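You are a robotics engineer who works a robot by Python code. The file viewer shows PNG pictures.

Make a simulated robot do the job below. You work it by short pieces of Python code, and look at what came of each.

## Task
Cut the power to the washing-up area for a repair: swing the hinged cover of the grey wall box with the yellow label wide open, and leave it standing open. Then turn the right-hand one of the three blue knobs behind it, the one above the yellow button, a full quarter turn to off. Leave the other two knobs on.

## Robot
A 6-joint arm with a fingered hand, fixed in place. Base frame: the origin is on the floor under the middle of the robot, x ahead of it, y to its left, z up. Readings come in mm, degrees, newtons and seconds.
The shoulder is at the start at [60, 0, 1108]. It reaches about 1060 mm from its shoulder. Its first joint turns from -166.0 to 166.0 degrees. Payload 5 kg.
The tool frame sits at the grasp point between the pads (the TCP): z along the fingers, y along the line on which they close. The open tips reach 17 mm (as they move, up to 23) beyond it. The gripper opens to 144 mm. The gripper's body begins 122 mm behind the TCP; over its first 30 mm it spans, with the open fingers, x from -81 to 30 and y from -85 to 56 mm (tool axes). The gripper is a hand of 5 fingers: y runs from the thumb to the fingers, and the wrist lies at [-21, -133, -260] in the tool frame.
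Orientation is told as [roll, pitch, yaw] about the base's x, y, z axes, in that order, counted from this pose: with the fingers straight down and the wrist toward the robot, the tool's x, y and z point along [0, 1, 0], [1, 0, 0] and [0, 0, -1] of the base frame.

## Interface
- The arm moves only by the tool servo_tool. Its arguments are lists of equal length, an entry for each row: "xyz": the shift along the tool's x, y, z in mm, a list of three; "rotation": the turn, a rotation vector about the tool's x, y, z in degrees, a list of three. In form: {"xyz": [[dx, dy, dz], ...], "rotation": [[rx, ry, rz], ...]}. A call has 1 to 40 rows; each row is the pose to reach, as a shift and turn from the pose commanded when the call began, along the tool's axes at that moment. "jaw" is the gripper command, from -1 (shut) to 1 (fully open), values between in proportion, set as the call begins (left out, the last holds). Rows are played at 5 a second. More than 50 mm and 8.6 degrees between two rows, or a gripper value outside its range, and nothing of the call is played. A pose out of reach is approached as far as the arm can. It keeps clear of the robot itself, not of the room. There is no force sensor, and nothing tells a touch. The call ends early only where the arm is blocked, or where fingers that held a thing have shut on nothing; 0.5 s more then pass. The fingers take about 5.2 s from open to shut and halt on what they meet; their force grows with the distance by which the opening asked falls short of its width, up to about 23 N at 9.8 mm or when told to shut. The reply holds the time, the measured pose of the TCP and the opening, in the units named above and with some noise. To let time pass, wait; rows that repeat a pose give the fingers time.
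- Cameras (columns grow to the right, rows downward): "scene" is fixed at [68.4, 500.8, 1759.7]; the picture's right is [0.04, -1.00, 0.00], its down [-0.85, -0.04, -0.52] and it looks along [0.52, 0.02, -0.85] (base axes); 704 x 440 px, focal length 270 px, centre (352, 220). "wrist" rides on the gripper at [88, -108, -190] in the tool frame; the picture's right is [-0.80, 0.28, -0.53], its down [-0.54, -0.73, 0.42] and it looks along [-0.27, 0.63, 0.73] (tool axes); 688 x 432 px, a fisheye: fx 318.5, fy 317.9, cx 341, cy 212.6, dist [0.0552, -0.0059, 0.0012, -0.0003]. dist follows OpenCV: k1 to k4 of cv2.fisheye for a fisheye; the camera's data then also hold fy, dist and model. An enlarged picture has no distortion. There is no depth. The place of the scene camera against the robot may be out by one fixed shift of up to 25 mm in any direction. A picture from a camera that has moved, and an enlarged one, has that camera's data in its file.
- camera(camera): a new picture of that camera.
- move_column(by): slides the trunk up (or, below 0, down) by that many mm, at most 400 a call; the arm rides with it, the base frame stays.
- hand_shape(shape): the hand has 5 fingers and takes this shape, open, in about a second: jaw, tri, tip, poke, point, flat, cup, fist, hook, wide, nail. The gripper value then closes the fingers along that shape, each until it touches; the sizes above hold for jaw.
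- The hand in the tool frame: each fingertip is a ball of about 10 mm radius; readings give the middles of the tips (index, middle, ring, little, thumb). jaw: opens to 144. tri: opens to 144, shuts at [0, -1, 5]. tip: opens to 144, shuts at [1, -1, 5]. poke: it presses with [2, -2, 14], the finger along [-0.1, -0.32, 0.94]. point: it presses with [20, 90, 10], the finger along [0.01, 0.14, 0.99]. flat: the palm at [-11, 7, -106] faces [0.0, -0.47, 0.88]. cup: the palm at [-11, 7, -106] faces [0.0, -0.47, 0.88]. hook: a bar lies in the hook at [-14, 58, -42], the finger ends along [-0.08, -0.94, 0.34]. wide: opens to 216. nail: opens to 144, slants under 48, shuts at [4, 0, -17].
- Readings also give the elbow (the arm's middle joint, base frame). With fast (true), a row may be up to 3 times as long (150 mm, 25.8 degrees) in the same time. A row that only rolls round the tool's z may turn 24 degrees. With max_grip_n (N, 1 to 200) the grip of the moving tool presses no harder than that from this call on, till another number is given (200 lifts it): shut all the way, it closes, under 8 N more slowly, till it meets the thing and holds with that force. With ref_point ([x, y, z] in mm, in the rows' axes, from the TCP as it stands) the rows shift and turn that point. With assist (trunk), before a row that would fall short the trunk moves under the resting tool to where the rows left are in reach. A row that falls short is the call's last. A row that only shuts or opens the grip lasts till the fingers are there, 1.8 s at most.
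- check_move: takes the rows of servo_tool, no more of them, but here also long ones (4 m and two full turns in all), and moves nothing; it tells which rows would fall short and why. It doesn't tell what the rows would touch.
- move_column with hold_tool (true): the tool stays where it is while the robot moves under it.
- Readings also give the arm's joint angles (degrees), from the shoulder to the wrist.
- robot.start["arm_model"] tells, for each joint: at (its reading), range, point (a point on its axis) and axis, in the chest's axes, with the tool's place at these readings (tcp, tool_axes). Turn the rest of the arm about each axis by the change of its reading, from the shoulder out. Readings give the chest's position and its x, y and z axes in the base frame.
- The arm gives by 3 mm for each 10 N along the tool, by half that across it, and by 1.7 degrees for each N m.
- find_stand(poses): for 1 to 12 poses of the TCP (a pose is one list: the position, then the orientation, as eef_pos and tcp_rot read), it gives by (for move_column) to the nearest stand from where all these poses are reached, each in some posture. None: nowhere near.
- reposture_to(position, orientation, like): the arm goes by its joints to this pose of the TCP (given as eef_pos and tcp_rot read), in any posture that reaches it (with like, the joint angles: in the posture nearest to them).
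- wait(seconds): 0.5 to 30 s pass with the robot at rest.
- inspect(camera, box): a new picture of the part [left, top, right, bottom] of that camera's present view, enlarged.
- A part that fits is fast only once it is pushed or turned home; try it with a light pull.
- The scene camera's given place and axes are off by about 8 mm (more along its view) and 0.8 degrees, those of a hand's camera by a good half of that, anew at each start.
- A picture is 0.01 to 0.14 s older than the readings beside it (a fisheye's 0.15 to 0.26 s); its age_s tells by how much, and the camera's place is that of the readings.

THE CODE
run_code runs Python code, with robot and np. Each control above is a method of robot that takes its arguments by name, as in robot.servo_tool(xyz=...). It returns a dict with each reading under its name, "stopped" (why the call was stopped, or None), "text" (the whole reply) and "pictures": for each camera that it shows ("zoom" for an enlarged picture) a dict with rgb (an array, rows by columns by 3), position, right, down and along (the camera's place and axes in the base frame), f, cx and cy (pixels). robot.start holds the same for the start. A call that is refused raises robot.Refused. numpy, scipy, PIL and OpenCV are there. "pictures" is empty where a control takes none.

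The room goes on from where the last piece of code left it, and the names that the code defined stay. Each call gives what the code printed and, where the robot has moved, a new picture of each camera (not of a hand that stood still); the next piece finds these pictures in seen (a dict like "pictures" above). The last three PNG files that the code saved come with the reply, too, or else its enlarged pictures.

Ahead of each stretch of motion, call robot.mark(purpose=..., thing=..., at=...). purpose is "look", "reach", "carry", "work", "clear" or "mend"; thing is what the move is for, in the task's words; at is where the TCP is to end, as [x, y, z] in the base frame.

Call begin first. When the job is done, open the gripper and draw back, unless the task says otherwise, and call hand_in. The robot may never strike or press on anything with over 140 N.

Request:
begin()

```text
The code runs in /workdir/runs/start0.
t: 0.0
eef_pos: [622.2, 104.6, 1272.0]
tcp_rot: [0.0, 0.0, -0.1]
opening: 143.4
shape: jaw
fingertips: [[9.1, 81.3, 5.0], [-15.8, 81.9, 5.9], [-39.1, 82.6, 0.0], [-61.5, 80.1, -25.9], [-0.4, -83.4, 2.0]]
joint angles: [-11.1, -1.8, 0.0, 87.4, -26.5, 68.2, -5.7]
elbow: [87.6, 4.0, 1464.6]
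trunk travel left (down, up): [-517.0, 73.0]
chest position: [0.4, 0.2, 1107.3]
chest axes: [[1.0, 0.0, -0.0008], [0.0, 1.0, -0.0006], [0.0008, 0.0006, 1.0]]
at 0 s; pictures: scene, wrist
```

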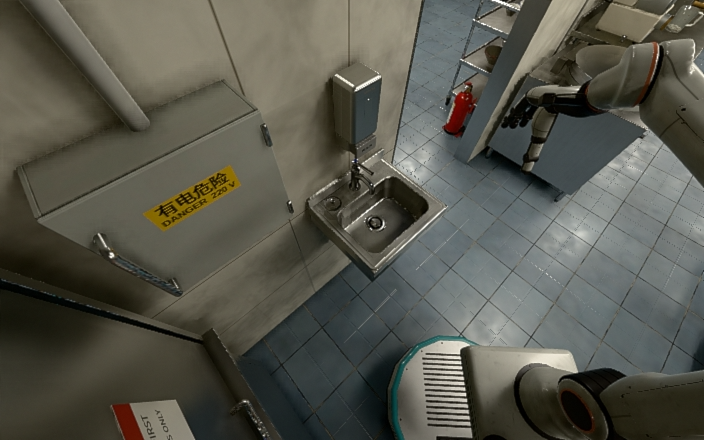

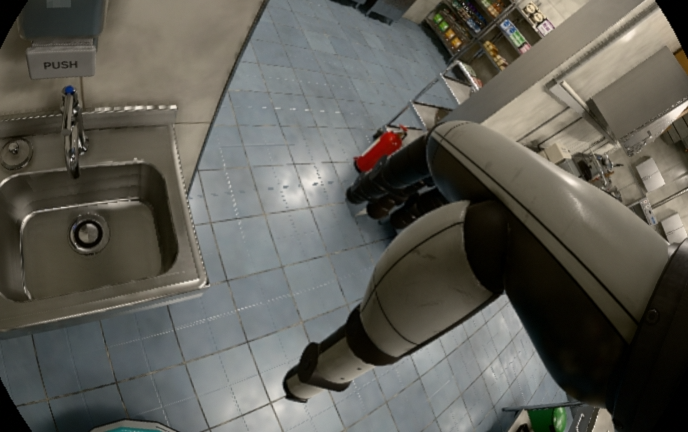

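```python
import json
s=robot.start
for k,v in s.items():
    if k not in('pictures',): print(k,':',v)
for c,p in s['pictures'].items():
    print(c,{k:v for k,v in p.items() if k!='rgb'})
from PIL import Image
r=robot.inspect(camera='scene',box=[0,60,320,320])
print({k:v for k,v in r['pictures']['zoom'].items() if k!='rgb'}, r['pictures']['zoom']['rgb'].shape)
```

```text
stopped : None
text : t: 0.0
eef_pos: [622.2, 104.6, 1272.0]
tcp_rot: [0.0, 0.0, -0.1]
opening: 143.4
shape: jaw
fingertips: [[9.1, 81.3, 5.0], [-15.8, 81.9, 5.9], [-39.1, 82.6, 0.0], [-61.5, 80.1, -25.9], [-0.4, -83.4, 2.0]]
joint angles: [-11.1, -1.8, 0.0, 87.4, -26.5, 68.2, -5.7]
elbow: [87.6, 4.0, 1464.6]
trunk travel left (down, up): [-517.0, 73.0]
chest position: [0.4, 0.2, 1107.3]
chest axes: [[1.0, 0.0, -0.0008], [0.0, 1.0, -0.0006], [0.0008, 0.0006, 1.0]]
t : 0.0
eef_pos : [622.2, 104.6, 1272.0]
tcp_rot : [0.0, 0.0, -0.1]
opening : 143.4
shape : jaw
fingertips : [[9.1, 81.3, 5.0], [-15.8, 81.9, 5.9], [-39.1, 82.6, 0.0], [-61.5, 80.1, -25.9], [-0.4, -83.4, 2.0]]
joint angles : [-11.1, -1.8, 0.0, 87.4, -26.5, 68.2, -5.7]
elbow : [87.6, 4.0, 1464.6]
trunk travel left (down, up) : [-517.0, 73.0]
chest position : [0.4, 0.2, 1107.3]
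chest axes : [[1.0, 0.0, -0.0008], [0.0, 1.0, -0.0006], [0.0008, 0.0006, 1.0]]
arm_model : {'at': [-11.09, -1.78, 0.0, 87.43, -26.55, 68.23, -5.67], 'range': [[-164.0, 164.0], [-84.0, 118.0], [0.0, 0.0], [2.0, 147.0], [-164.0, 164.0], [-164.0, 164.0], [-172.0, 172.0]], 'point': [[59.3, -0.6, -171.3], [59.2, -0.7, 0.3], [55.8, -1.4, 106.4], [86.5, 4.5, 355.1], [212.0, 29.0, 404.2], [484.9, 82.5, 425.6], [527.1, 82.6, 369.8]], 'axis': [[0.0008, 0.0006, -1.0], [-0.1923, 0.9813, 0.0005], [0.0, 0.0, 0.0], [-0.1923, 0.9813, 0.0005], [0.9784, 0.1917, 0.0768], [0.3696, 0.862, -0.347], [0.6024, 0.0006, -0.7982]], 'slides': [False, False, False, False, False, False, False], 'tcp': [618.5, 104.0, 165.6], 'tool_axes': [[-0.0001, 1.0, 0.0007], [1.0, 0.0001, 0.0008], [0.0008, 0.0007, -1.0]]}
scene {'position': array([  68.4,  500.8, 1759.7]), 'right': array([ 0.0412, -0.9991,  0.    ]), 'down': array([-0.8534, -0.0352, -0.52  ]), 'along': array([ 0.5196,  0.0214, -0.8542]), 'f': 270.5, 'cx': 352.0, 'cy': 220.0, 'age_s': 0.035}
wrist {'position': array([ 511. ,  191.9, 1463.1]), 'right': array([ 0.2853, -0.7959,  0.5339]), 'down': array([-0.7253, -0.5436, -0.4227]), 'along': array([ 0.6266, -0.2666, -0.7323]), 'f': 318.5, 'cx': 341.0, 'cy': 212.6, 'fy': 317.9, 'dist': array([ 0.0552, -0.0059,  0.0012, -0.0003]), 'model': 'fisheye', 'age_s': 0.203}
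{'position': array([  68.4,  500.8, 1759.7]), 'right': array([ 0.0412, -0.9991,  0.    ]), 'down': array([-0.8534, -0.0352, -0.52  ]), 'along': array([ 0.5196,  0.0214, -0.8542]), 'f': 457.8, 'cx': 595.7, 'cy': 270.8, 'age_s': 0.035} (440, 704, 3)
at 0 s; pictures: 002_zoom.png
```

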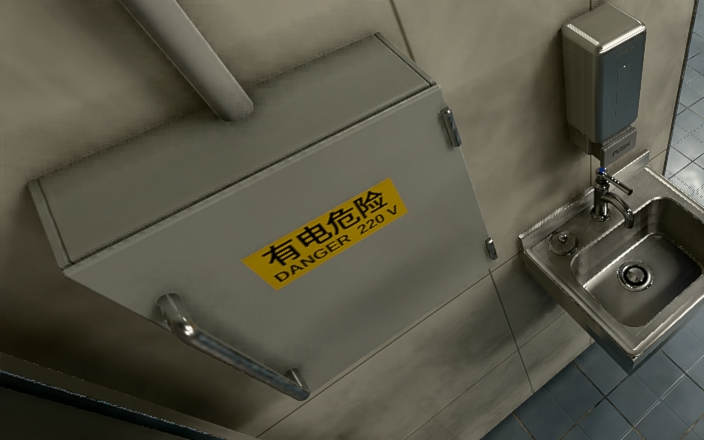

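```python
def zoom(box,name,cam='scene'):
    r=robot.inspect(camera=cam,box=box); p=r['pictures']['zoom']
    Image.fromarray(p['rgb']).save(name); return p
Z1=zoom([200,220,424,360],'z1.png')
Z2=zoom([70,210,214,300],'z2.png')
Z3=zoom([170,60,410,210],'z3.png')
for z in (Z1,Z2,Z3): print(z['f'],z['cx'],z['cy'],z['rgb'].shape)
```

```text
850.3 477.7 0.0 (440, 704, 3)
1322.6 1378.7 48.9 (440, 704, 3)
793.6 533.9 469.3 (440, 704, 3)
at 0 s; pictures: z1.png, z2.png, z3.png
```

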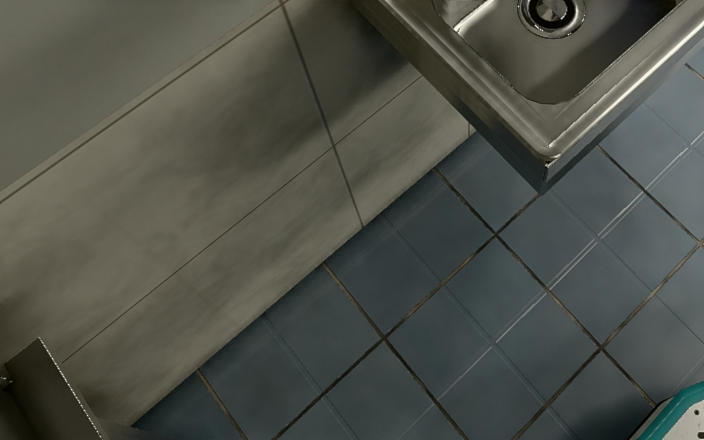

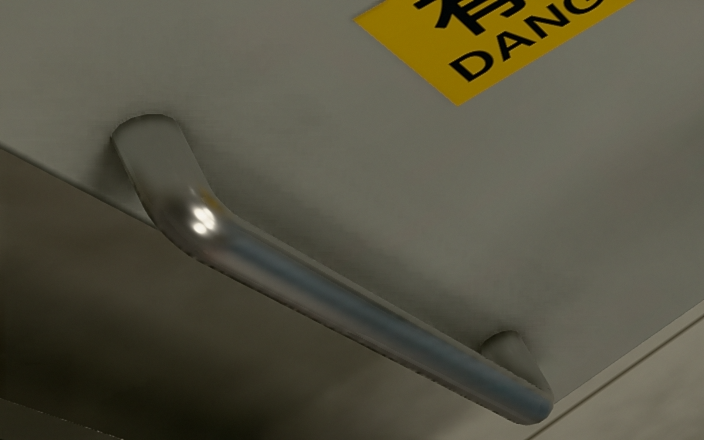

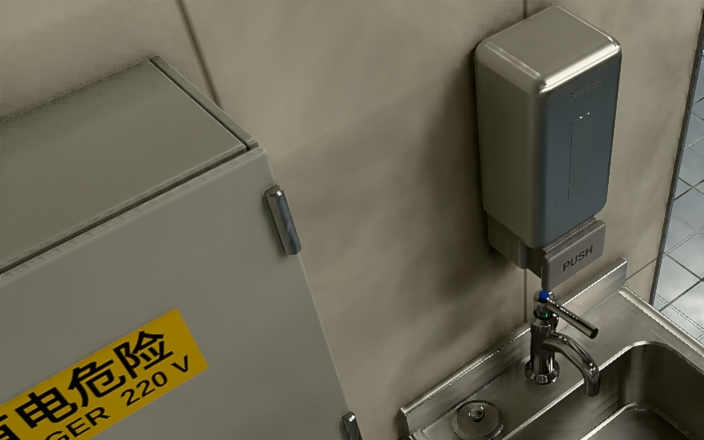

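```python
import cv2
from scipy.spatial.transform import Rotation as Rot
np.set_printoptions(precision=1,suppress=True,linewidth=150)
def ray(p,u,v):
    if p.get('model')=='fisheye':
        K=np.array([[p['f'],0,p['cx']],[0,p['fy'],p['cy']],[0,0,1.]])
        x,y=cv2.fisheye.undistortPoints(np.array([[[u,v]]],float),K,np.array(p['dist'],float)).ravel()
    else:
        x=(u-p['cx'])/p['f']; y=(v-p['cy'])/p.get('fy',p['f'])
    d=x*np.array(p['right'])+y*np.array(p['down'])+np.array(p['along'])
    return np.array(p['position'],float),d/np.linalg.norm(d)
def hit(p,u,v,n,c):
    o,d=ray(p,u,v); n=np.array(n,float); return o+d*(c-o@n)/(d@n)
def proj(p,P):
    P=np.atleast_2d(P)-p['position']
    X=np.stack([P@p['right'],P@p['down'],P@p['along']],1)
    if p.get('model')=='fisheye':
        r=np.hypot(X[:,0],X[:,1]); th=np.arctan2(r,X[:,2]); k=p['dist']
        td=th*(1+k[0]*th**2+k[1]*th**4+k[2]*th**6+k[3]*th**8)
        return np.stack([p['cx']+p['f']*td*X[:,0]/r,p['cy']+p['fy']*td*X[:,1]/r],1)
    return np.stack([p['cx']+p['f']*X[:,0]/X[:,2],p['cy']+p['f']*X[:,1]/X[:,2]],1)
Z0=r['pictures']['zoom']
S0=s['pictures']['scene'];W0=s['pictures']['wrist']
up=np.array([0,0,1.])
a=hit(Z1,133,426,up,0);b=hit(Z1,476,132,up,0);print(a,b,hit(Z1,323,263,up,0))
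t=(b-a)/np.linalg.norm(b-a); print(t*1000,np.degrees(np.arctan2(t[1],t[0])))
nw=np.cross(up,t); print('into wall',nw*1000,a@nw)
cw=a@nw
TL=hit(Z0,28,182,nw,cw);TR=hit(Z0,380,32,nw,cw);print('back top',TL,TR)
for z in (TL[2],TR[2]):
    FL=hit(Z0,65,272,up,z);FR=hit(Z0,441,87,up,z);print(FL,FR,FL@nw,FR@nw,np.linalg.norm(FL-FR),np.degrees(np.arctan2(*(FR-FL)[1::-1])))
def tri(obs):
    A=np.zeros((3,3));B=np.zeros(3)
    for p,u,v in obs:
        o,d=ray(p,u,v);M=np.eye(3)-np.outer(d,d);A+=M;B+=M@o
    X=np.linalg.solve(A,B)
    return X,[np.linalg.norm(np.cross(X-ray(*o)[0],ray(*o)[1])) for o in obs]
for nm,o in dict(drain=[(S0,375,223),(W0,89,233)],tapblue=[(Z3,543,295),(W0,69,90)],splash=[(Z3,626,260),(W0,177,106)],push=[(Z3,577,259),(W0,60,65)]).items():
    X,e=tri(o);print(nm,X,e,X@nw)
```

```text
[ 187.3 1146.1    0. ] [796.9 534.6   0. ] [498.6 834.2   0. ]
[ 705.9 -708.3    0. ] -45.0949682837398
into wall [708.3 705.9  -0. ] 941.7672885920217
back top [ 323.1 1009.9 1457.1] [ 563.8  768.4 1454.2]
[ 234.5  918.  1457.1] [ 466.2  675.8 1457.1] 814.1771639310753 807.2343807439828 335.2001027518912 -46.28178361932023
[ 236.1  922.  1454.2] [ 470.   677.4 1454.2] 818.0949374421994 811.0861661507912 338.3860324793495 -46.28178361932022
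drain [662.1 432.2 777.8] [np.float64(7.750666746752791), np.float64(7.750666746752763)] 774.0429180892146
tapblue [ 746.2  519.5 1059.5] [np.float64(6.284884969391609), np.float64(6.284884969391807)] 895.2572974675471
splash [910.  408.5 968.5] [np.float64(10.47734460449773), np.float64(10.477344604497581)] 932.9006728669559
push [ 708.4  482.5 1155.6] [np.float64(6.645585692131182), np.float64(6.645585692131278)] 842.3345063944065
at 0 s; pictures: none, as the robot has not moved
```

```python
N=np.array([1,1,0])/2**.5; T=np.array([1,-1,0])/2**.5
Wm=np.stack([T,N,up],1)   # wall frame (t,n,z) -> base
def w(P): return np.asarray(P)@Wm
def b_(P): return np.asarray(P,float)@Wm.T
nd=810
for nm,(p,u,v) in dict(ftop=(Z2,146,137),fbot=(Z2,503,350),BR=(Z0,491,270),TRc=(Z3,265,150),TLc=(Z0,65,274),Bedge=(Z2,600,369),Ledge=(Z2,60,177)).items():
    print(nm,w(hit(p,u,v,N,nd)))
for nm,(p,u,v) in dict(h1=(Z3,275,192),h1b=(Z3,293,248),h2=(Z0,489,241),h2b=(Z0,493,256)).items():
    print(nm,w(hit(p,u,v,N,nd-5)))
tf=w(hit(Z2,146,137,N,nd))[0]
for u,v in [(230,250),(350,312),(450,365),(528,405)]:
    print('bar',w(hit(Z2,u,v,T,tf)))
print('side',w(hit(S0,241,360,up,0)),w(hit(S0,283,438,up,0)))
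Z4=zoom([0,240,320,440],'z4.png')
Z5=zoom([384,0,704,200],'z5.png')
Z6=zoom([384,240,704,440],'z6.png')
```

```text
ftop [-461.7  810.  1387. ]
fbot [-463.6  810.  1183.6]
BR [-165.7  810.  1114. ]
TRc [-147.5  810.  1455.8]
TLc [-482.5  810.  1459.2]
Bedge [-448.8  810.  1125. ]
Ledge [-484.4  810.  1390. ]
h1 [-152.   805.  1430.8]
h1b [-152.7  805.  1385.7]
h2 [-154.5  805.  1191.7]
h2b [-156.3  805.  1152.2]
bar [-461.7  766.8 1371.3]
bar [-461.7  767.6 1314. ]
bar [-461.7  767.4 1255.4]
bar [-461.7  768.3 1199.4]
side [-695.8  927.7    0. ] [-722.6  470.1    0. ]
at 0 s; pictures: z4.png, z5.png, z6.png
```

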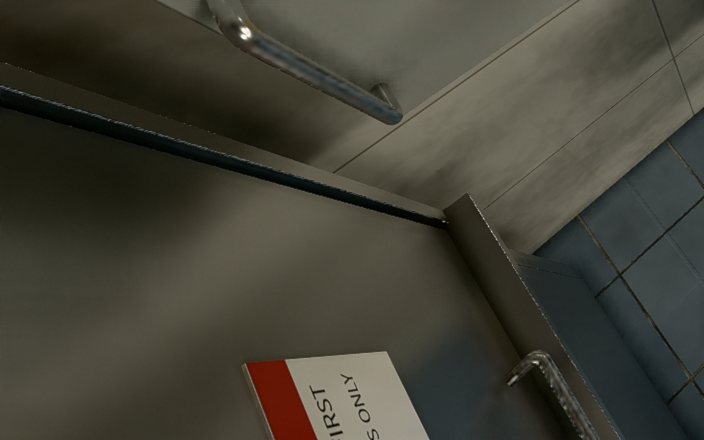

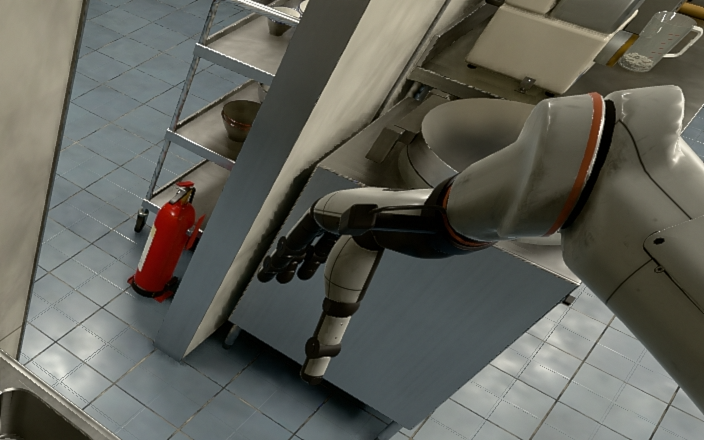

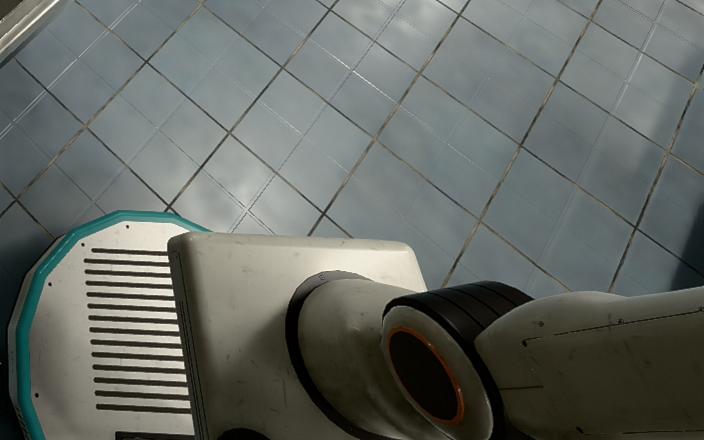

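```python
from scipy.optimize import least_squares
AM=s['arm_model']; q0=np.array(AM['at']); act=[0,1,3,4,5,6]
chest=np.array(s['chest position']); CA=np.array(s['chest axes']).T
def fk(q,pts=False,ch=None):
    ch=chest if ch is None else ch
    R=np.eye(3);p=np.zeros(3);P=[]
    for i in range(7):
        pt=np.array(AM['point'][i]);P.append(ch+CA@(R@pt+p))
        if i==2: continue
        ax=np.array(AM['axis'][i]);ax/=np.linalg.norm(ax)
        Ri=Rot.from_rotvec(ax*np.radians(q[i]-q0[i])).as_matrix()
        p=p+R@(pt-Ri@pt);R=R@Ri
    pos=ch+CA@(R@np.array(AM['tcp'])+p);Rt=CA@R@np.array(AM['tool_axes']).T
    return (pos,Rt,np.array(P)) if pts else (pos,Rt)
rng=np.array(AM['range'])
def ik(pos,R,qi,ch=None):
    def f(x):
        q=np.zeros(7);q[act]=x;p,Rr=fk(q,ch=ch)
        return np.r_[p-pos,300*Rot.from_matrix(Rr@R.T).as_rotvec()]
    o=least_squares(f,np.clip(np.array(qi)[act],rng[act,0]+.01,rng[act,1]-.01),bounds=(rng[act,0],rng[act,1]))
    q=np.zeros(7);q[act]=o.x;return q,np.linalg.norm(o.fun)
R0=np.array([[0,1,0],[1,0,0],[0,0,-1.]]).T
def Rof(rpy): return Rot.from_euler('xyz',rpy,degrees=True).as_matrix()@R0
def rpy(R): return Rot.from_matrix(R@R0.T).as_euler('xyz',degrees=True)
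def Rz(a): return Rot.from_euler('z',a,degrees=True).as_matrix()
RA=np.stack([up,T,N],1)
H=b_([-150,804,0]); B0=b_([-462,767,1310])
for yaw in (10,20,30):
    q=q0.copy();print('yaw',yaw)
    # track from start
    from scipy.spatial.transform import Slerp
    sl=Slerp([0,1],Rot.from_matrix([R0,Rz(yaw)@RA]))
    for a in np.linspace(0,1,11):
        q,e=ik(np.array(s['eef_pos'])*(1-a)+a*(B0-150*(Rz(yaw)@N)),sl(a).as_matrix(),q)
    print('pre',q,e)
    for th in range(0,131,15):
        P=H+Rz(th)@(B0-H);R=Rz(th+yaw)@RA
        q,e=ik(P,R,q);pts=fk(q,True)[2]
        print(th,w(P),q,round(e,1),'elbow',w(pts[3]),'wrist',w(pts[5]))
```

```text
yaw 10
pre [-107.2   35.1    0.    72.4 -125.   108.4  162.7] 7.856555781262129e-13
0 [-462.  767. 1310.] [ -98.    62.1    0.    26.3 -118.7   95.8  149.4] 0.0 elbow [-221.7  241.1 1238.5] wrist [-548.1  487.6 1288.8]
15 [-441.8  687.5 1310. ] [-100.2   31.4    0.    75.8 -118.5   82.6  172. ] 19.1 elbow [-136.6  166.  1388.9] wrist [-467.9  396.1 1305. ]
30 [-401.7  616.  1310. ] [-100.5    9.6    0.    98.7 -110.9   66.4  172. ] 64.1 elbow [ -37.7   96.9 1449.9] wrist [-368.7  324.7 1358.3]
45 [-344.5  557.2 1310. ] [-91.2 -13.8   0.  118.4 -97.6  34.3 172. ] 83.4 elbow [  75.8    9.8 1460.4] wrist [-217.7  291.3 1394.4]
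60 [-274.   515.3 1310. ] [-69.4 -21.7   0.  140.3  -8.8 -34.5 114.2] 0.0 elbow [  81.3  -44.  1450.7] wrist [ -75.   301.1 1288.7]
75 [-195.   493.1 1310. ] [-43.  -19.5   0.  138.6 -50.  -65.4 161.8] 0.0 elbow [  39.7  -39.6 1454. ] wrist [  52.6  337.6 1288.8]
90 [-113.  492. 1310.] [-27.7  -4.5   0.  128.3 -52.  -97.5 172. ] 28.1 elbow [  45.8   52.5 1463.3] wrist [ 153.9  398.7 1267.6]
105 [ -33.5  512.2 1310. ] [ -21.4    9.8    0.   115.8  -52.3 -114.4  172. ] 90.3 elbow [  81.9  132.  1449.5] wrist [ 224.7  458.5 1242.6]
120 [  38.   552.3 1310. ] [ -18.5   20.8    0.   101.7  -55.2 -123.2  172. ] 159.0 elbow [ 114.7  186.9 1424.4] wrist [ 278.3  515.6 1237.3]
yaw 20
pre [-104.5   24.8    0.    86.6 -121.8   93.8  172. ] 13.202706189199118
0 [-462.  767. 1310.] [ -96.2   46.5    0.    53.7 -117.2   81.1  167.8] 0.0 elbow [-178.4  219.4 1322.8] wrist [-498.2  476.9 1288.8]
15 [-441.8  687.5 1310. ] [ -98.2   25.5    0.    80.5 -112.9   69.4  172. ] 45.4 elbow [-107.8  154.3 1409.9] wrist [-431.8  397.2 1334.1]
30 [-401.7  616.  1310. ] [ -94.9    3.3    0.   102.5 -102.6   46.2  172. ] 79.1 elbow [  -3.    80.1 1458.4] wrist [-312.8  341.5 1384.5]
45 [-344.5  557.2 1310. ] [-79.8 -15.4   0.  119.4 -85.7   6.6 172. ] 84.4 elbow [  74.5   -4.4 1459. ] wrist [-157.7  330.4 1397.4]
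60 [-274.   515.3 1310. ] [-60.7 -17.3   0.  136.8 -34.4 -45.8 141. ] 0.0 elbow [  60.7  -23.3 1457. ] wrist [ -40.8  338.9 1288.8]
75 [-195.   493.1 1310. ] [-39.4 -11.3   0.  131.6 -53.3 -79.7 169.5] 0.0 elbow [  39.5   10.9 1462.1] wrist [  75.8  383.  1288.8]
90 [-113.  492. 1310.] [ -28.9    2.1    0.   123.   -51.6 -105.4  172. ] 51.7 elbow [  57.    92.1 1459.6] wrist [ 156.6  435.8 1255.3]
105 [ -33.5  512.2 1310. ] [ -23.2   13.7    0.   111.5  -53.4 -119.5  172. ] 117.7 elbow [  87.6  154.8 1442. ] wrist [ 220.4  487.2 1237.8]
120 [  38.   552.3 1310. ] [ -20.4   23.1    0.    98.   -57.3 -127.5  172. ] 188.2 elbow [ 115.2  200.8 1417.5] wrist [ 269.5  538.5 1238.9]
yaw 30
pre [-100.9   16.4    0.    93.4 -116.1   79.2  172. ] 46.15822541375614
0 [-462.  767. 1310.] [ -94.3   40.1    0.    61.8 -113.9   68.8  172. ] 19.8 elbow [-152.9  209.9 1353. ] wrist [-463.2  477.  1306.9]
15 [-441.8  687.5 1310. ] [ -94.3   19.5    0.    85.1 -105.6   52.3  172. ] 65.2 elbow [ -74.8  142.7 1428. ] wrist [-383.1  408.3 1363.1]
30 [-401.7  616.  1310. ] [-86.6  -0.4   0.  104.7 -92.4  22.1 172. ] 85.8 elbow [  18.2   69.1 1461.6] wrist [-251.9  373.8 1398.6]
45 [-344.5  557.2 1310. ] [-73.   -8.2   0.  128.7  -9.6 -37.1 115.9] 0.0 elbow [  47.8   31.7 1463.3] wrist [-127.6  361.1 1288.7]
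60 [-274.   515.3 1310. ] [-54.4 -11.    0.  131.3 -46.  -60.  155.8] 0.0 elbow [  47.2   13.3 1462.3] wrist [ -13.7  382.  1288.8]
75 [-195.   493.1 1310. ] [-38.7  -3.2   0.  125.4 -52.8 -91.1 172. ] 14.2 elbow [  44.6   60.7 1462.9] wrist [  85.1  426.5 1277.7]
90 [-113.  492. 1310.] [ -30.4    7.5    0.   118.1  -51.9 -111.7  172. ] 77.3 elbow [  63.9  124.  1453.1] wrist [ 153.6  468.8 1246. ]
105 [ -33.5  512.2 1310. ] [ -25.2   16.9    0.   107.4  -55.1 -124.   172. ] 145.6 elbow [  90.   173.8 1434.6] wrist [ 212.4  513.3 1235.7]
120 [  38.   552.3 1310. ] [ -22.5   25.     0.    94.5  -59.8 -131.8  172. ] 216.5 elbow [ 113.2  212.8 1411.6] wrist [ 257.   560.3 1243.3]
at 0 s; pictures: none, as the robot has not moved
```

```python
def Rloc(ax,a): return Rot.from_euler(ax,a,degrees=True).as_matrix()
B0=b_([-462,767,1270])
res=[]
for opt in 'AB':
  for yaw in ((10,20,30,40) if opt=='A' else (-30,-20,-10,0)):
    for pit in (0,10,20):
      for dz in (0,-100,-200,-300):
        ch=chest+[0,0,dz]
        Rg=Rz(yaw)@RA@Rloc('y',-pit)
        if opt=='B': Rg=Rg@Rloc('z',180)
        q,e=ik(B0,Rg,[-95,40,0,60,-90,70,130] if opt=='A' else [-70,40,0,60,60,50,-150],ch)
        qs=[q];es=[e]
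        for th in range(10,121,10):
            q,e=ik(H+Rz(th)@(B0-H),Rz(th)@Rg,q,ch);qs.append(q);es.append(e)
        qs=np.array(qs)
        if max(es)<1: print(opt,yaw,pit,dz,'q0',qs[0][act],'qe',qs[-1][act],'minJ6',np.abs(qs[:,5]).min().round(),'maxstep',np.abs(np.diff(qs,axis=0)).max().round())
print((RA@Rloc('y',-20))[:,2]*100)
```

```text
[ 66.4  66.4 -34.2]
at 0 s; pictures: none, as the robot has not moved
```

```python
def fast_ik(pos,R,qi,ch=None,it=30):
    q=np.array(qi,float)
    for k in range(it):
        p,Rr=fk(q,ch=ch)
        e=np.r_[pos-p,300*Rot.from_matrix(R@Rr.T).as_rotvec()]
        if np.linalg.norm(e)<0.05: break
        # jacobian
        Rc=np.eye(3);pc=np.zeros(3);J=[]
        c=chest if ch is None else ch
        for i in act:
            pt=np.array(AM['point'][i]);ax=np.array(AM['axis'][i]);ax=ax/np.linalg.norm(ax)
            a=CA@Rc@ax;o=c+CA@(Rc@pt+pc);J.append(np.r_[np.cross(a,p-o),300*a])
            Ri=Rot.from_rotvec(ax*np.radians(q[i]-q0[i])).as_matrix();pc=pc+Rc@(pt-Ri@pt);Rc=Rc@Ri
        J=np.array(J).T;d=np.linalg.solve(J.T@J+25*np.eye(6),J.T@e);d*=min(1,0.4/np.abs(d).max())
        q[act]+=np.degrees(d)
    return q,np.linalg.norm(e)
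def inr(q): return np.all(q>=rng[:,0]-1e-6)&np.all(q<=rng[:,1]+1e-6)
for opt,yaw,pit,dz in [('A',20,0,0),('A',10,0,0),('A',20,-15,0),('A',20,20,0),('A',30,0,-200),('A',30,10,-200),('A',30,20,-200),('B',-20,0,0),('B',-30,0,0),('B',-20,20,-150)]:
        ch=chest+[0,0,dz]
        Rg=Rz(yaw)@RA@Rloc('y',-pit)
        if opt=='B': Rg=Rg@Rloc('z',180)
        q=[-95,40,0,60,-90,70,130] if opt=='A' else [-70,40,0,60,-60,-50,0]
        print(opt,yaw,pit,dz)
        for th in range(0,121,5):
            q,e=fast_ik(H+Rz(th)@(B0-H),Rz(th)@Rg,q,ch)
            if th%20==0: print('  ',th,q[act],round(e,1))
```

```text
A 20 0 0
   0 [ -96.2   47.6   57.4 -119.3   81.6  172.7] 0.0
   20 [ -95.6   19.8  101.3 -132.7   64.1  201.9] 0.0
   40 [ -85.9   -1.8  128.4 -163.8   46.8  235.4] 0.0
   60 [ -60.7  -13.6  140.  -234.6   51.6  288.3] 0.0
   80 [ -34.2   -3.6  130.4 -287.5   92.   294.7] 0.0
   100 [ -23.2   17.5  104.5 -324.   128.5  281.1] 0.0
   120 [ -21.9   44.3   63.1 -359.2  166.8  261.9] 36.3
A 10 0 0
   0 [ -98.    60.8   34.3 -119.9   95.8  156.2] 0.0
   20 [ -99.4   25.1   93.6 -126.3   76.9  190.3] 0.0
   40 [ -93.1    0.4  126.  -145.4   57.   216.9] 0.0
   60 [ -69.4  -17.9  143.6 -205.5   42.5  270.7] 0.0
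   80 [ -36.   -11.7  138.3 -275.3   80.3  297.1] 0.0
   100 [ -21.1   10.7  113.7 -313.5  117.7  285.8] 0.0
   120 [ -19.    37.2   74.7 -351.3  158.9  265.7] 0.0
A 20 -15 0
   0 [ -95.6   53.5   56.6 -135.3   88.8  188. ] 0.0
   20 [ -95.3   27.   101.1 -150.4   79.7  217.1] 0.0
   40 [ -86.6    7.3  129.3 -178.    71.9  244. ] 0.0
   60 [ -63.1   -4.1  142.6 -227.4   75.5  275.5] 0.0
   80 [ -36.3    3.1  134.5 -280.5  104.3  286.1] 0.0
   100 [ -24.2   21.6  109.5 -321.1  137.1  277.7] 0.0
   120 [ -22.1   45.4   70.8 -386.6  200.3  233.1] 49.9
A 20 20 0
   0 [-95.8  48.2  43.7 -97.6  82.7 140.1] 0.0
   20 [ -95.4   16.2   92.9 -100.4   54.6  164.7] 0.0
   40 [ -86.3   -7.   120.  -113.1   23.3  185.7] 0.0
   60 [ -62.1  -19.9  131.5 -267.    27.3  322.9] 0.0
   80 [ -35.4  -10.7  123.6 -300.4   78.7  306.8] 0.0
   100 [ -23.8   11.4   99.2 -328.9  117.7  284.8] 0.0
   120 [ -22.2   40.2   57.2 -381.8  178.7  240.4] 0.0
A 30 0 -200
   0 [ -93.5   38.7   44.2 -103.    65.4  153.6] 0.0
   20 [ -90.7    8.4   87.4 -108.9   38.4  180.9] 0.0
   40 [ -78.2  -11.2  108.5 -180.3    8.4  266.1] 0.0
   60 [ -54.4  -17.2  113.8 -276.6   51.3  337. ] 0.0
   80 [ -34.    -5.   102.5 -300.6  101.2  321.1] 0.0
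   100 [ -25.8   17.8   75.3 -330.5  146.8  297.4] 0.0
   120 [ -24.7   69.4   -9.  -337.8  180.5  305.8] 64.9
A 30 10 -200
   0 [-93.5  44.1  28.5 -89.8  71.5 129. ] 0.0
   20 [-90.7   8.8  80.6 -85.   39.5 150.7] 0.0
   40 [-78.2 -11.  102.   -7.2   8.1  87.1] 0.0
   60 [-54.5 -16.9 107.3  65.4  50.9 -11.5] 0.0
   80 [-34.1  -4.9  96.1  51.1 100.4 -37.3] 0.0
   100 [-25.8  18.6  67.9  23.9 146.4 -64.4] 0.0
   120 [-24.5  53.8  14.6  12.5 179.3 -71.5] 82.1
A 30 20 -200
   0 [-93.3  47.7  17.  -82.1  80.9 108.5] 29.2
   20 [-90.7  11.6  70.8 -68.   48.1 123.1] 0.0
   40 [-78.9  -9.   93.9 -13.3  24.5  78.8] 0.0
   60 [-55.8 -15.7  99.9  47.   53.1  -1.2] 0.0
   80 [-35.   -4.6  89.5  42.5  99.9 -35.7] 0.0
   100 [-26.3  19.2  60.8  18.2 146.  -66.3] 0.0
   120 [-24.3  45.3  24.8  18.  163.2 -70. ] 85.6
B -20 0 0
   0 [ -92.1   35.1   72.    73.3  -39.7 -138.2] 0.0
   20 [-88.3  12.2 105.2  21.7 -32.5 -93.6] 0.0
   40 [-75.   -4.4 124.5 -33.4 -46.  -40. ] 0.0
   60 [-52.5  -8.1 128.3 -54.4 -86.   -6.7] 0.0
   80 [ -34.3    4.1  115.1  -49.6 -133.4   18.8] 0.0
   100 [ -26.5   24.6   87.7  -35.3 -166.4   45.4] 86.9
   120 [ -21.3   62.3   23.3  -27.6 -162.7   63.3] 297.9
B -30 0 0
   0 [ -95.2   42.4   60.3   90.6  -52.  -148.2] 0.0
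   20 [ -93.6   15.3  101.1   51.7  -39.  -116.5] 0.0
   40 [-82.6  -5.6 125.7  -8.9 -36.5 -64.9] 0.0
   60 [-57.7 -14.9 134.5 -51.2 -69.9 -15.6] 0.0
   80 [ -34.    -3.7  123.8  -53.3 -119.7   10.4] 0.0
   100 [ -24.2   17.6   97.9  -37.5 -161.6   39.9] 29.0
   120 [ -20.1   49.    46.3  -43.7 -160.8   45. ] 235.9
B -20 20 -150
   0 [-90.2  53.1   7.3 -48.8  60.8 -64.9] 6.1
   20 [ -86.5   77.1  -49.   -30.5   92.9 -104.1] 0.0
   40 [ -74.5   81.6  -68.8  -10.6  116.1 -122.6] 0.0
   60 [ -54.3   82.1  -72.9   21.3  128.4 -132.4] 0.0
   80 [ -37.1   80.4  -61.7   44.6  142.8 -152.8] 0.0
   100 [ -28.5   74.8  -38.8    4.6  202.3 -224.6] 65.4
   120 [ -23.1   67.5  -13.9    1.4  202.3 -247. ] 223.7
at 0 s; pictures: none, as the robot has not moved
```

```python
for zg,y0,y1,pit in [(1310,15,-25,-7),(1330,15,-25,-7),(1330,12,-30,-7)]:
    B0=b_([-462,767,zg]);q=[-95,45,0,55,60,-90,0];print(zg,y0,y1,pit)
    for th in range(0,121,5):
        R=Rz(th+y0+(y1-y0)*th/110)@RA@Rloc('y',-pit)
        q,e=fast_ik(H+Rz(th)@(B0-H)+R[:,2]*8,R,q)
        if th%10==0: print('  ',th,q[act],round(e,1),'wrist',w(fk(q,True)[2][5]))
print('knob')
q=[-85,45,0,55,60,-90,0]
for ro in range(90,-100,-30):
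    R=RA@Rloc('z',ro);q,e=fast_ik(b_([-230,850,1310]),R,q);print(ro,q[act],round(e,1),'wrist',w(fk(q,True)[2][5]),'elbow',w(fk(q,True)[2][3]))
```

```text
1310 15 -25 -7
   0 [-96.6  55.9  41.8 108.2 -89.1  39.9] 0.0 wrist [-526.7  493.2 1258.1]
   10 [-98.4  39.8  69.1 102.4 -86.   51.2] 0.0 wrist [-484.8  434.1 1258.1]
   20 [-99.5  27.6  88.4  96.3 -82.4  58.3] 0.0 wrist [-433.3  381.2 1258.1]
   30 [-99.7  16.4 104.6  89.2 -78.1  63.9] 0.0 wrist [-373.3  336.1 1258.1]
   40 [-98.4   5.4 118.8  80.4 -72.8  68.3] 0.0 wrist [-305.9  300.1 1258.1]
   50 [-94.8  -5.8 131.1  68.8 -65.3  72.4] 0.0 wrist [-232.8  274.5 1258.1]
   60 [-87.2 -17.  141.4  51.5 -54.8  78.8] 0.0 wrist [-155.5  260.1 1258.1]
   70 [-73.7 -26.5 148.4  21.8 -44.1  96.9] 0.0 wrist [ -75.9  257.7 1258.1]
   80 [-54.7 -30.2 150.8 -17.7 -47.1 132.2] 0.0 wrist [   4.   267.5 1258.2]
   90 [-35.9 -25.5 147.7 -38.3 -66.3 157.4] 0.0 wrist [  82.4  289.6 1258.2]
   100 [-22.9 -15.3 139.9 -44.8 -85.5 169.8] 0.0 wrist [ 157.2  323.7 1258.2]
   110 [-15.6  -3.4 128.7 -47.3 -99.7 178.3] 0.0 wrist [ 226.7  369.1 1258.2]
   120 [ -12.3    8.6  114.8  -48.  -110.2  186.3] 0.0 wrist [ 288.9  424.9 1258.2]
1330 15 -25 -7
   0 [-96.6  55.8  39.2 108.8 -88.6  37. ] 0.0 wrist [-526.7  493.2 1278.1]
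   10 [-98.4  39.   67.6 102.9 -85.4  48.5] 0.0 wrist [-484.8  434.1 1278.1]
   20 [-99.5  26.5  87.1  96.8 -81.5  55.6] 0.0 wrist [-433.3  381.2 1278.1]
   30 [-99.7  15.1 103.3  89.8 -76.9  60.8] 0.0 wrist [-373.3  336.1 1278.1]
   40 [-98.4   3.9 117.4  81.2 -71.1  64.9] 0.0 wrist [-305.9  300.1 1278.1]
   50 [-94.8  -7.5 129.7  69.8 -62.9  68.6] 0.0 wrist [-232.8  274.5 1278.1]
   60 [-87.2 -18.9 139.7  52.6 -51.5  74.9] 0.0 wrist [-155.5  260.1 1278.1]
   70 [-73.7 -28.4 146.6  21.6 -39.9  94.5] 0.0 wrist [ -75.9  257.7 1278.1]
   80 [-54.7 -32.1 148.9 -21.2 -43.3 134.2] 0.0 wrist [   4.   267.5 1278.2]
   90 [-35.9 -27.4 145.9 -41.2 -63.9 160.4] 0.0 wrist [  82.4  289.6 1278.2]
   100 [-22.9 -17.1 138.3 -46.5 -84.  172.7] 0.0 wrist [ 157.2  323.7 1278.2]
   110 [-15.6  -5.1 127.3 -48.1 -98.8 180.9] 0.0 wrist [ 226.7  369.1 1278.2]
   120 [ -12.3    7.1  113.5  -48.2 -109.8  188.9] 0.0 wrist [ 288.9  424.9 1278.3]
1330 12 -30 -7
   0 [-97.   61.5  29.  111.7 -92.4  33.5] 0.0 wrist [-540.9  497.  1278.1]
   10 [-99.   41.7  63.2 106.3 -89.5  47.7] 0.0 wrist [-500.2  436.5 1278.1]
   20 [-100.4   28.7   83.8  100.9  -85.9   55. ] 0.0 wrist [-449.8  381.9 1278.1]
   30 [-100.9   17.1  100.6   94.6  -81.5   60.2] 0.0 wrist [-390.6  334.9 1278.1]
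   40 [-100.2    5.8  115.2   86.9  -76.    63.9] 0.0 wrist [-323.9  296.8 1278.1]
   50 [-97.3  -5.8 128.   77.  -68.3  66.7] 0.0 wrist [-251.2  269.  1278.1]
   60 [-90.8 -17.6 138.7  62.7 -57.2  70.2] 0.0 wrist [-174.   252.3 1278.1]
   70 [-78.6 -28.2 146.5  37.4 -43.   82.3] 0.0 wrist [ -94.3  247.5 1278.1]
   80 [-59.8 -34.  150.   -7.8 -38.1 119.8] 0.0 wrist [ -13.8  254.9 1278.2]
   90 [-39.4 -31.  148.2 -37.4 -55.8 154. ] 0.0 wrist [  65.4  274.5 1278.2]
   100 [-24.5 -21.2 141.5 -45.2 -77.1 168.9] 0.0 wrist [ 141.4  306.1 1278.2]
   110 [-16.1  -9.1 131.2 -47.6 -92.9 177.4] 0.0 wrist [ 212.3  349.2 1278.2]
   120 [ -12.1    3.3  118.1  -48.4 -104.   184.8] 0.0 wrist [ 276.4  402.8 1278.2]
knob
90 [ -73.2   80.2  -34.4  189.8 -102.8   51.9] 0.0 wrist [-251.3  589.8 1443.3] elbow [-125.5  354.8 1129.1]
60 [ -78.1   79.8  -27.8  168.6 -103.3   36.1] 0.0 wrist [-315.2  589.8 1414.8] elbow [-151.6  339.1 1131.7]
30 [ -81.    84.8  -27.9  147.  -100.1   17.6] 0.0 wrist [-356.2  589.9 1358.2] elbow [-166.9  329.5 1101. ]
0 [-81.5  93.9 -34.8 125.4 -90.5  -5.2] 0.0 wrist [-363.4  589.9 1288.7] elbow [-166.   323.2 1044.3]
-30 [-79.6 104.4 -45.1 105.6 -73.3 -30.4] 0.0 wrist [-334.9  589.9 1224.9] elbow [-146.4  315.9  981.6]
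-60 [-75.3 113.3 -55.6  90.1 -50.  -56.2] 0.0 wrist [-278.3  589.9 1183.8] elbow [-113.8  308.7  931.5]
-90 [-69.6 118.3 -64.   84.8 -22.9 -87.9] 0.0 wrist [-208.8  589.9 1176.6] elbow [-79.6 307.9 905.3]
at 0 s; pictures: none, as the robot has not moved
```

```python
def sweep(zg,y0,y1,pit,ro,qi,thm=115,dz=0,pw=1):
    B0=b_([-462,767,zg]);q=qi;qs=[];E=0
    for th in np.linspace(0,thm,24):
        R=Rz(th+y0+(y1-y0)*(th/thm)**pw)@RA@Rloc('y',-pit)@Rloc('z',ro)
        q,e=fast_ik(H+Rz(th)@(B0-H)+R[:,2]*8,R,q,chest+[0,0,dz]);qs.append(q);E=max(E,e)
    qs=np.array(qs)[:,act]
    print((zg,y0,y1,pit,ro,dz,pw),'min',qs.min(0).round(),'max',qs.max(0).round(),'step',np.abs(np.diff(qs,axis=0)).max().round(),round(E,1))
qa=[-95,45,0,55,100,-90,30];qb=[-95,40,0,60,-90,70,130]
for a in [(1300,20,-10,-7,0),(1300,20,-10,-15,0),(1300,20,-10,-20,0),(1260,20,-10,-15,0),(1260,20,0,-10,0),(1300,20,-10,-10,10),(1300,20,-10,-10,-10),(1300,20,-10,-10,-15)]: sweep(*a,qa)
print()
for a in [(1340,25,-10,20,0),(1340,25,-10,25,0),(1340,30,-10,25,0),(1340,25,-10,15,10),(1340,25,-10,15,15),(1340,25,-10,10,20)]: sweep(*a,qb)
for a in [(1340,30,-10,10,0),(1340,30,-10,15,0),(1340,35,-10,10,5)]: sweep(*a,qb,dz=-100)
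```

```text
(1300, 20, -10, -7, 0, 0, 1) min [ -97.  -22.   53.  -48. -123.   44.] max [-15.  50. 147. 103. -48. 195.] step 17.0 0.0
(1300, 20, -10, -15, 0, 0, 1) min [ -97.  -17.   52.  -39. -128.   55.] max [-16.  53. 149.  97. -63. 198.] step 13.0 0.0
(1300, 20, -10, -20, 0, 0, 1) min [ -97.  -14.   50.  -34. -130.   61.] max [-17.  56. 149.  94. -73. 201.] step 14.0 0.0
(1260, 20, -10, -15, 0, 0, 1) min [ -97.  -11.   54.  -40. -128.   60.] max [-16.  56. 151.  97. -73. 194.] step 13.0 0.0
(1260, 20, 0, -10, 0, 0, 1) min [ -97.  -12.   56.  -45. -136.   53.] max [-17.  53. 148. 100. -63. 201.] step 13.0 0.0
(1300, 20, -10, -10, 10, 0, 1) min [ -97.  -24.   52.  -52. -122.   51.] max [-15.  50. 146. 106. -42. 204.] step 19.0 0.0
(1300, 20, -10, -10, -10, 0, 1) min [ -97.  -16.   54.  -37. -130.   46.] max [-16.  52. 148.  95. -66. 189.] step 13.0 0.0
(1300, 20, -10, -10, -15, 0, 1) min [ -96.  -14.   55.  -33. -133.   45.] max [-17.  53. 148.  92. -73. 186.] step 12.0 0.0

(1340, 25, -10, 20, 0, 0, 1) min [-96. -30.  37. -93.   6. -62.] max [-15.  47. 129.  65. 113. 158.] step 74.0 0.0
(1340, 25, -10, 25, 0, 0, 1) min [-96. -30.  24. -88.  14. -62.] max [-16.  53. 126.  55. 111. 144.] step 45.0 0.0
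(1340, 30, -10, 25, 0, 0, 1) min [-94. -29.  39. -84.  14. -62.] max [-16.  44. 125.  55. 111. 143.] step 41.0 0.0
(1340, 25, -10, 15, 10, 0, 1) min [-96. -30.  35. -90.   9. -51.] max [-15.  47. 129.  61. 112. 166.] step 61.0 0.0
(1340, 25, -10, 15, 15, 0, 1) min [-96. -30.  30. -86.  14. -46.] max [-16.  50. 127.  55. 112. 163.] step 44.0 0.0
(1340, 25, -10, 10, 20, 0, 1) min [-96. -30.  36. -87.  11. -41.] max [-16.  47. 129.  57. 114. 173.] step 47.0 0.0
(1340, 30, -10, 10, 0, -100, 1) min [-94. -30.  36. -95.   7. -52.] max [-15.  42. 121.  68. 120. 162.] step 86.0 0.0
(1340, 30, -10, 15, 0, -100, 1) min [-94. -29.  23. -87.  14. -52.] max [-15.  48. 118.  58. 119. 147.] step 43.0 0.0
(1340, 35, -10, 10, 5, -100, 1) min [-93. -29.  41. -86.  10. -47.] max [-15.  39. 119.  61. 120. 157.] step 45.0 0.0
at 0 s; pictures: none, as the robot has not moved
```

```python
B0=b_([-462,767,1320])
Rg=Rz(15)@RA
Ppre=b_([-400,610,1320]);Rpre=Rz(15)@RA
qp,e=fast_ik(Ppre,Rpre,qa);print(qp,e)
hb=np.array([[x,y,z] for x in(-82,34) for y in(-94,103) for z in(-184,16)]+[[110,-108,-190]])
for a in np.linspace(0,1,11):
    q=q0+(qp-q0)*a;p,R=fk(q);Q=w(p+hb@R.T)
    print(round(a,1),w(p),rpy(R),'hand min',Q.min(0),'max',Q.max(0))
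```

```text
[-105.7   24.4    0.    87.2  118.2 -100.2   52.7] 0.049417196297175524
0.0 [ 364.   511.5 1272.3] [0. 0. 0.] hand min [ 209.8  387.  1256.3] max [ 494.8  608.4 1462.4]
0.1 [ 271.   637.2 1287. ] [11.7 -9.4  9.3] hand min [ 132.7  471.6 1239.9] max [ 410.2  742.2 1488.4]
0.2 [ 157.1  732.9 1317.6] [ 25.2 -18.1  13.3] hand min [  51.7  542.  1241.5] max [ 316.9  835.9 1521.7]
0.3 [  40.3  794.1 1357.7] [ 40.8 -24.3  12.1] hand min [ -38.9  593.5 1259.1] max [ 225.2  889.1 1547.2]
0.4 [ -65.5  824.2 1397.4] [ 57.5 -26.4   6.6] hand min [-148.2  617.6 1285.9] max [ 139.8  909.3 1557.5]
0.5 [-153.2  830.1 1426.7] [ 72.8 -24.1  -0.5] hand min [-240.2  608.6 1312.5] max [  61.   913.4 1548. ]
0.6 [-222.9  817.8 1437.9] [ 84.4 -18.4  -7.4] hand min [-313.4  589.3 1329.4] max [ -12.9  899.7 1525.4]
0.7 [-278.8  789.9 1428.3] [ 91.4 -11.2 -13.4] hand min [-371.   559.6 1325.3] max [ -83.1  866.4 1510.8]
0.8 [-325.4  746.3 1400.5] [ 94.   -4.7 -19.1] hand min [-418.2  518.4 1298.5] max [-148.5  813.5 1487.8]
0.9 [-365.5  686.  1361.4] [ 93.1  -0.5 -24.8] hand min [-460.1  464.7 1268.7] max [-204.9  741.  1459.9]
1.0 [-400.  610. 1320.] [ 90.  -0. -30.] hand min [-494.9  398.5 1238. ] max [-252.9  652.1 1430. ]
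at 0 s; pictures: none, as the robot has not moved
```

```python
def pos_ik(P,q):
    q=np.array(q,float)
    for k in range(20):
        p,_=fk(q);e=P-p
        if np.linalg.norm(e)<.02:break
        J=[]
        for i in(0,1,3):
            qq=q.copy();qq[i]+=.01;J.append((fk(qq)[0]-p)/.01)
        d=np.linalg.solve(np.array(J).T,e);q[[0,1,3]]+=d*min(1,15/np.abs(d).max())
    return q
P0=np.array(s['eef_pos'])
Pl=b_([-330,580,1330]);Rl=Rz(15)@RA
ql,e=fast_ik(Pl,Rl,qp);print(ql,e)
def mk(x,A):
    q=q0.copy();out=[]
    for a in A:
        q[4:]=q0[4:]+(ql[4:]-q0[4:])*a+4*a*(1-a)*x[:3]+4*a*(1-a)*(1-2*a)*x[3:]
        P=P0+(Pl-P0)*a+4*a*(1-a)*b_([0,70,30]);q=pos_ik(P,q);out.append((P,fk(q)[1],q.copy()))
    return out
def cost(x):
    o=mk(x,np.linspace(0,1,11))
    return np.r_[np.concatenate([np.degrees(Rot.from_matrix(o[i+1][1]@o[i][1].T).as_rotvec()) for i in range(10)]),0.5*np.diff([k[2] for k in o],axis=0).ravel()]
xo=least_squares(cost,np.zeros(6),diff_step=None,x_scale=10,jac=lambda x:np.stack([(cost(x+np.eye(6)[i]*.5)-cost(x-np.eye(6)[i]*.5)) for i in range(6)],1),max_nfev=10).x;print(xo)
def ease(n,f=0.2):
    v=np.minimum(1,np.minimum(np.arange(n)+.7,n-np.arange(n)-.3)/(f*n));return np.cumsum(v)/v.sum()
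path=mk(xo,ease(24))
for P,R,q in path:
    Q=w(P+hb@R.T);print(w(P),rpy(R),q[act],'max n',Q[:,1].max().round())
def rows(poses,Pc,Rc):
    return dict(xyz=[(Rc.T@(p[0]-Pc)).tolist() for p in poses],rotation=[np.degrees(Rot.from_matrix(Rc.T@p[1]).as_rotvec()).tolist() for p in poses])
def steps(poses,Pc,Rc):
    L=[(Pc,Rc)]+[p[:2] for p in poses]
    return max(np.linalg.norm(L[i+1][0]-L[i][0]) for i in range(len(poses))),max(np.degrees(Rot.from_matrix(L[i+1][1]@L[i][1].T).magnitude()) for i in range(len(poses)))
Pc=P0.copy();Rc=R0.copy()
print(steps(path,Pc,Rc))
sw=[(H+Rz(th)@(B0-H),Rz(hd)@RA) for th,hd in [(0,15),(15,30),(30,45),(45,58),(60,68),(75,73),(90,73),(100,70),(110,67)]]
print(robot.check_move(**rows(path+sw,Pc,Rc))['text'])
```

```text
[-104.8   12.2    0.   102.6  117.   -99.3   55.5] 6.54911008932451e-05
[ 1.1 10.6 -7.  -5.  12.6  8.2]
[ 360.8  516.5 1273.3] [ 1.  -0.3  0. ] [-11.2  -1.7  87.4 -25.6  67.7  -5.2] max n 614.0
[ 348.3  522.6 1276.5] [ 3.5 -1.   0.2] [-11.7  -2.9  88.6 -23.3  66.2  -4. ] max n 620.0
[ 328.3  531.8 1281.3] [ 7.3 -2.2  0.4] [-12.4  -4.8  90.8 -19.5  63.6  -2.3] max n 631.0
[ 301.   543.8 1287.6] [12.5 -3.9  0.7] [-13.5  -7.5  94.  -14.2  59.7  -0.1] max n 643.0
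[ 266.3  557.8 1295. ] [19.1 -6.1  1. ] [-15.1 -10.9  98.5  -7.2  53.9   2.6] max n 658.0
[ 230.8  570.6 1302.1] [25.7 -8.4  1.1] [-17.1 -14.3 103.4   0.1  47.2   5. ] max n 670.0
[ 195.3  582.  1308.4] [ 32.3 -10.7   0.7] [-19.6 -17.5 108.5   7.6  39.8   7.3] max n 680.0
[ 159.9  591.9 1314.2] [ 39.  -12.8  -0.1] [-22.8 -20.4 113.6  15.2  31.8   9.4] max n 687.0
[ 124.4  600.3 1319.3] [ 45.6 -14.5  -1.2] [-26.8 -22.8 118.4  22.9  23.2  11.5] max n 693.0
[  88.9  607.3 1323.8] [ 52.  -15.6  -2.7] [-31.6 -24.6 122.7  30.6  14.2  13.6] max n 696.0
[  53.5  612.9 1327.7] [ 58.1 -16.   -4.4] [-37.2 -25.6 126.3  38.5   4.8  15.7] max n 698.0
[  18.  617. 1331.] [ 63.6 -15.8  -6.1] [-43.6 -25.8 129.   46.3  -4.9  17.9] max n 698.0
[ -17.5  619.6 1333.6] [ 68.6 -15.   -8. ] [-50.5 -25.2 130.8  54.1 -14.8  20.3] max n 697.0
[ -52.9  620.8 1335.7] [ 72.7 -13.8  -9.8] [-57.8 -23.8 131.6  61.9 -24.9  22.9] max n 695.0
[ -88.4  620.5 1337.1] [ 76.2 -12.2 -11.7] [-65.3 -21.5 131.3  69.5 -35.   25.7] max n 692.0
[-123.9  618.8 1337.8] [ 78.9 -10.6 -13.8] [-72.6 -18.5 129.9  77.1 -45.1  28.8] max n 687.0
[-159.3  615.6 1338. ] [ 81.   -8.8 -16.1] [-79.6 -14.7 127.5  84.5 -55.1  32.2] max n 681.0
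[-194.8  611.  1337.5] [ 82.8  -7.2 -18.6] [-86.2 -10.2 124.1  91.7 -64.9  36.1] max n 673.0
[-230.3  604.9 1336.4] [ 84.5  -5.5 -21.5] [-92.   -5.  119.7  98.7 -74.5  40.4] max n 662.0
[-265.   597.5 1334.7] [ 86.1  -3.9 -24.4] [-97.1   0.6 114.5 105.3 -83.5  45.1] max n 650.0
[-292.3  590.8 1333. ] [ 87.6  -2.4 -26.8] [-100.6    5.4  109.8  110.4  -90.4   49.2] max n 639.0
[-312.3  585.3 1331.5] [ 88.8  -1.2 -28.5] [-102.9    8.9  106.1  113.9  -95.2   52.5] max n 630.0
[-324.8  581.6 1330.5] [ 89.6  -0.4 -29.6] [-104.3   11.3  103.6  116.1  -98.1   54.6] max n 625.0
[-330.  580. 1330.] [ 90.   0. -30.] [-104.8   12.2  102.6  117.   -99.3   55.5] max n 622.0
(np.float64(38.35545553356744), np.float64(7.042152525828044))
would fall short: row 25, 26 (row 25: the arm would meet the robot's body; short by 225.0 mm and 0.0 degrees; another posture of the arm reaches the last pose; with assist the robot looks for a place from which the rows are in reach)
fingertips at the last pose, as now bent (base frame): [[435.0, 411.0, 1330.0], [435.0, 413.0, 1305.0], [438.0, 408.0, 1282.0], [445.0, 382.0, 1260.0], [283.0, 348.0, 1321.0]]
at 0 s; pictures: scene, wrist
```

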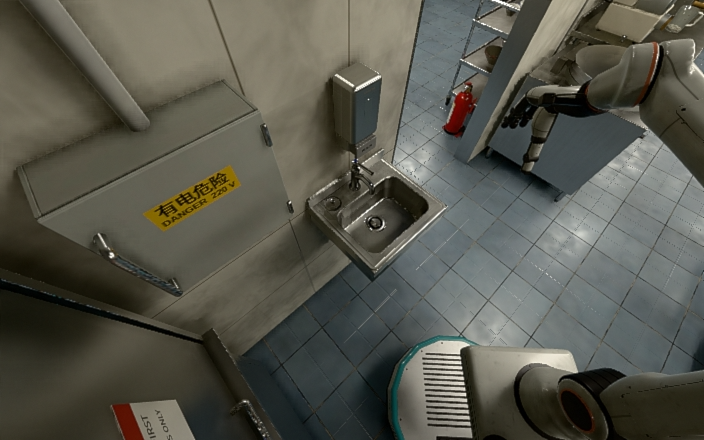

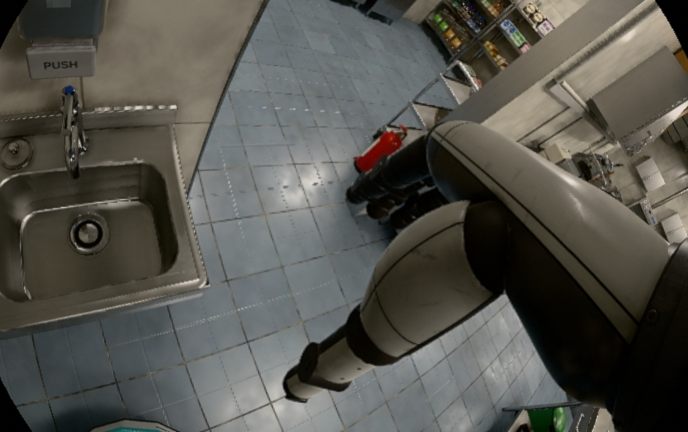

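```python
for yl,yg,pit,ro in [(20,20,0,0),(25,25,0,0),(25,20,0,0),(25,15,0,0),(30,30,0,0),(25,20,-7,0),(25,15,-7,0),(25,20,0,-8)]:
    Rl=Rz(yl)@RA@Rloc('y',-pit)@Rloc('z',ro);ql,e=fast_ik(Pl,Rl,qp)
    path=mk(xo,ease(22))
    sw=[(H+Rz(th)@(B0-H),Rz(hd)@RA@Rloc('y',-pit)@Rloc('z',ro)) for th,hd in [(0,yg),(15,15+yg),(30,27+yg),(45,60),(60,68),(75,73),(90,73),(100,70),(110,67),(110,85)]]
    qg,_=fast_ik(*sw[0],ql)
    print(yl,yg,pit,ro,ql[act],qg[act],robot.check_move(**rows(path+sw,Pc,Rc))['text'].split('\n')[0])
```

```text
20 20 0 0 [-103.7    8.6  107.1  111.1  -92.2   53.9] [-96.2  46.3  52.6 109.6 -81.   32.8] would fall short: row 32 (row 32: joint 6 at its end (1 is at the shoulder); short by 2.0 mm and 12.0 degrees; another posture of the arm reaches the last pose; with assist the robot looks for a place from which the rows are in reach)
25 25 0 0 [-102.3    5.2  111.3  105.   -84.9   52.6] [-95.   41.5  60.6 104.2 -73.8  34.2] would fall short: row 32 (row 32: joint 6 at its end (1 is at the shoulder); short by 2.0 mm and 12.0 degrees; another posture of the arm reaches the last pose; with assist the robot looks for a place from which the rows are in reach)
25 20 0 0 [-102.3    5.2  111.3  105.   -84.9   52.6] [-96.2  46.3  52.6 109.6 -81.   32.7] would fall short: row 32 (row 32: joint 6 at its end (1 is at the shoulder); short by 2.0 mm and 12.0 degrees; another posture of the arm reaches the last pose; with assist the robot looks for a place from which the rows are in reach)
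25 15 0 0 [-102.3    5.2  111.3  105.   -84.9   52.6] [-97.2  52.5  42.  114.6 -88.3  30.6] would fall short: row 32 (row 32: joint 6 at its end (1 is at the shoulder); short by 2.0 mm and 13.0 degrees; another posture of the arm reaches the last pose; with assist the robot looks for a place from which the rows are in reach)
30 30 0 0 [-100.5    1.9  115.    98.6  -77.5   51.7] [-93.5  37.7  66.9  98.4 -66.6  35.7] would fall short: row 32 (row 32: joint 6 at its end (1 is at the shoulder); short by 2.0 mm and 12.0 degrees; another posture of the arm reaches the last pose; with assist the robot looks for a place from which the rows are in reach)
25 20 -7 0 [-102.     7.8  112.9  100.6  -89.7   64.5] [-96.   47.9  54.3 103.3 -83.1  43.3] would fall short: row 32 (row 32: joint 6 at its end (1 is at the shoulder); short by 1.0 mm and 11.0 degrees; another posture of the arm reaches the last pose; with assist the robot looks for a place from which the rows are in reach)
25 15 -7 0 [-102.     7.8  112.9  100.6  -89.7   64.5] [-97.   53.8  44.2 108.4 -89.6  40.4] would fall short: row 32 (row 32: joint 6 at its end (1 is at the shoulder); short by 2.0 mm and 11.0 degrees; another posture of the arm reaches the last pose; with assist the robot looks for a place from which the rows are in reach)
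25 20 0 -8 [-101.9    6.   113.1  100.7  -87.9   51.5] [-95.9  46.1  55.5 103.7 -82.   31.4] every row is in reach
at 0 s; pictures: scene, wrist
```

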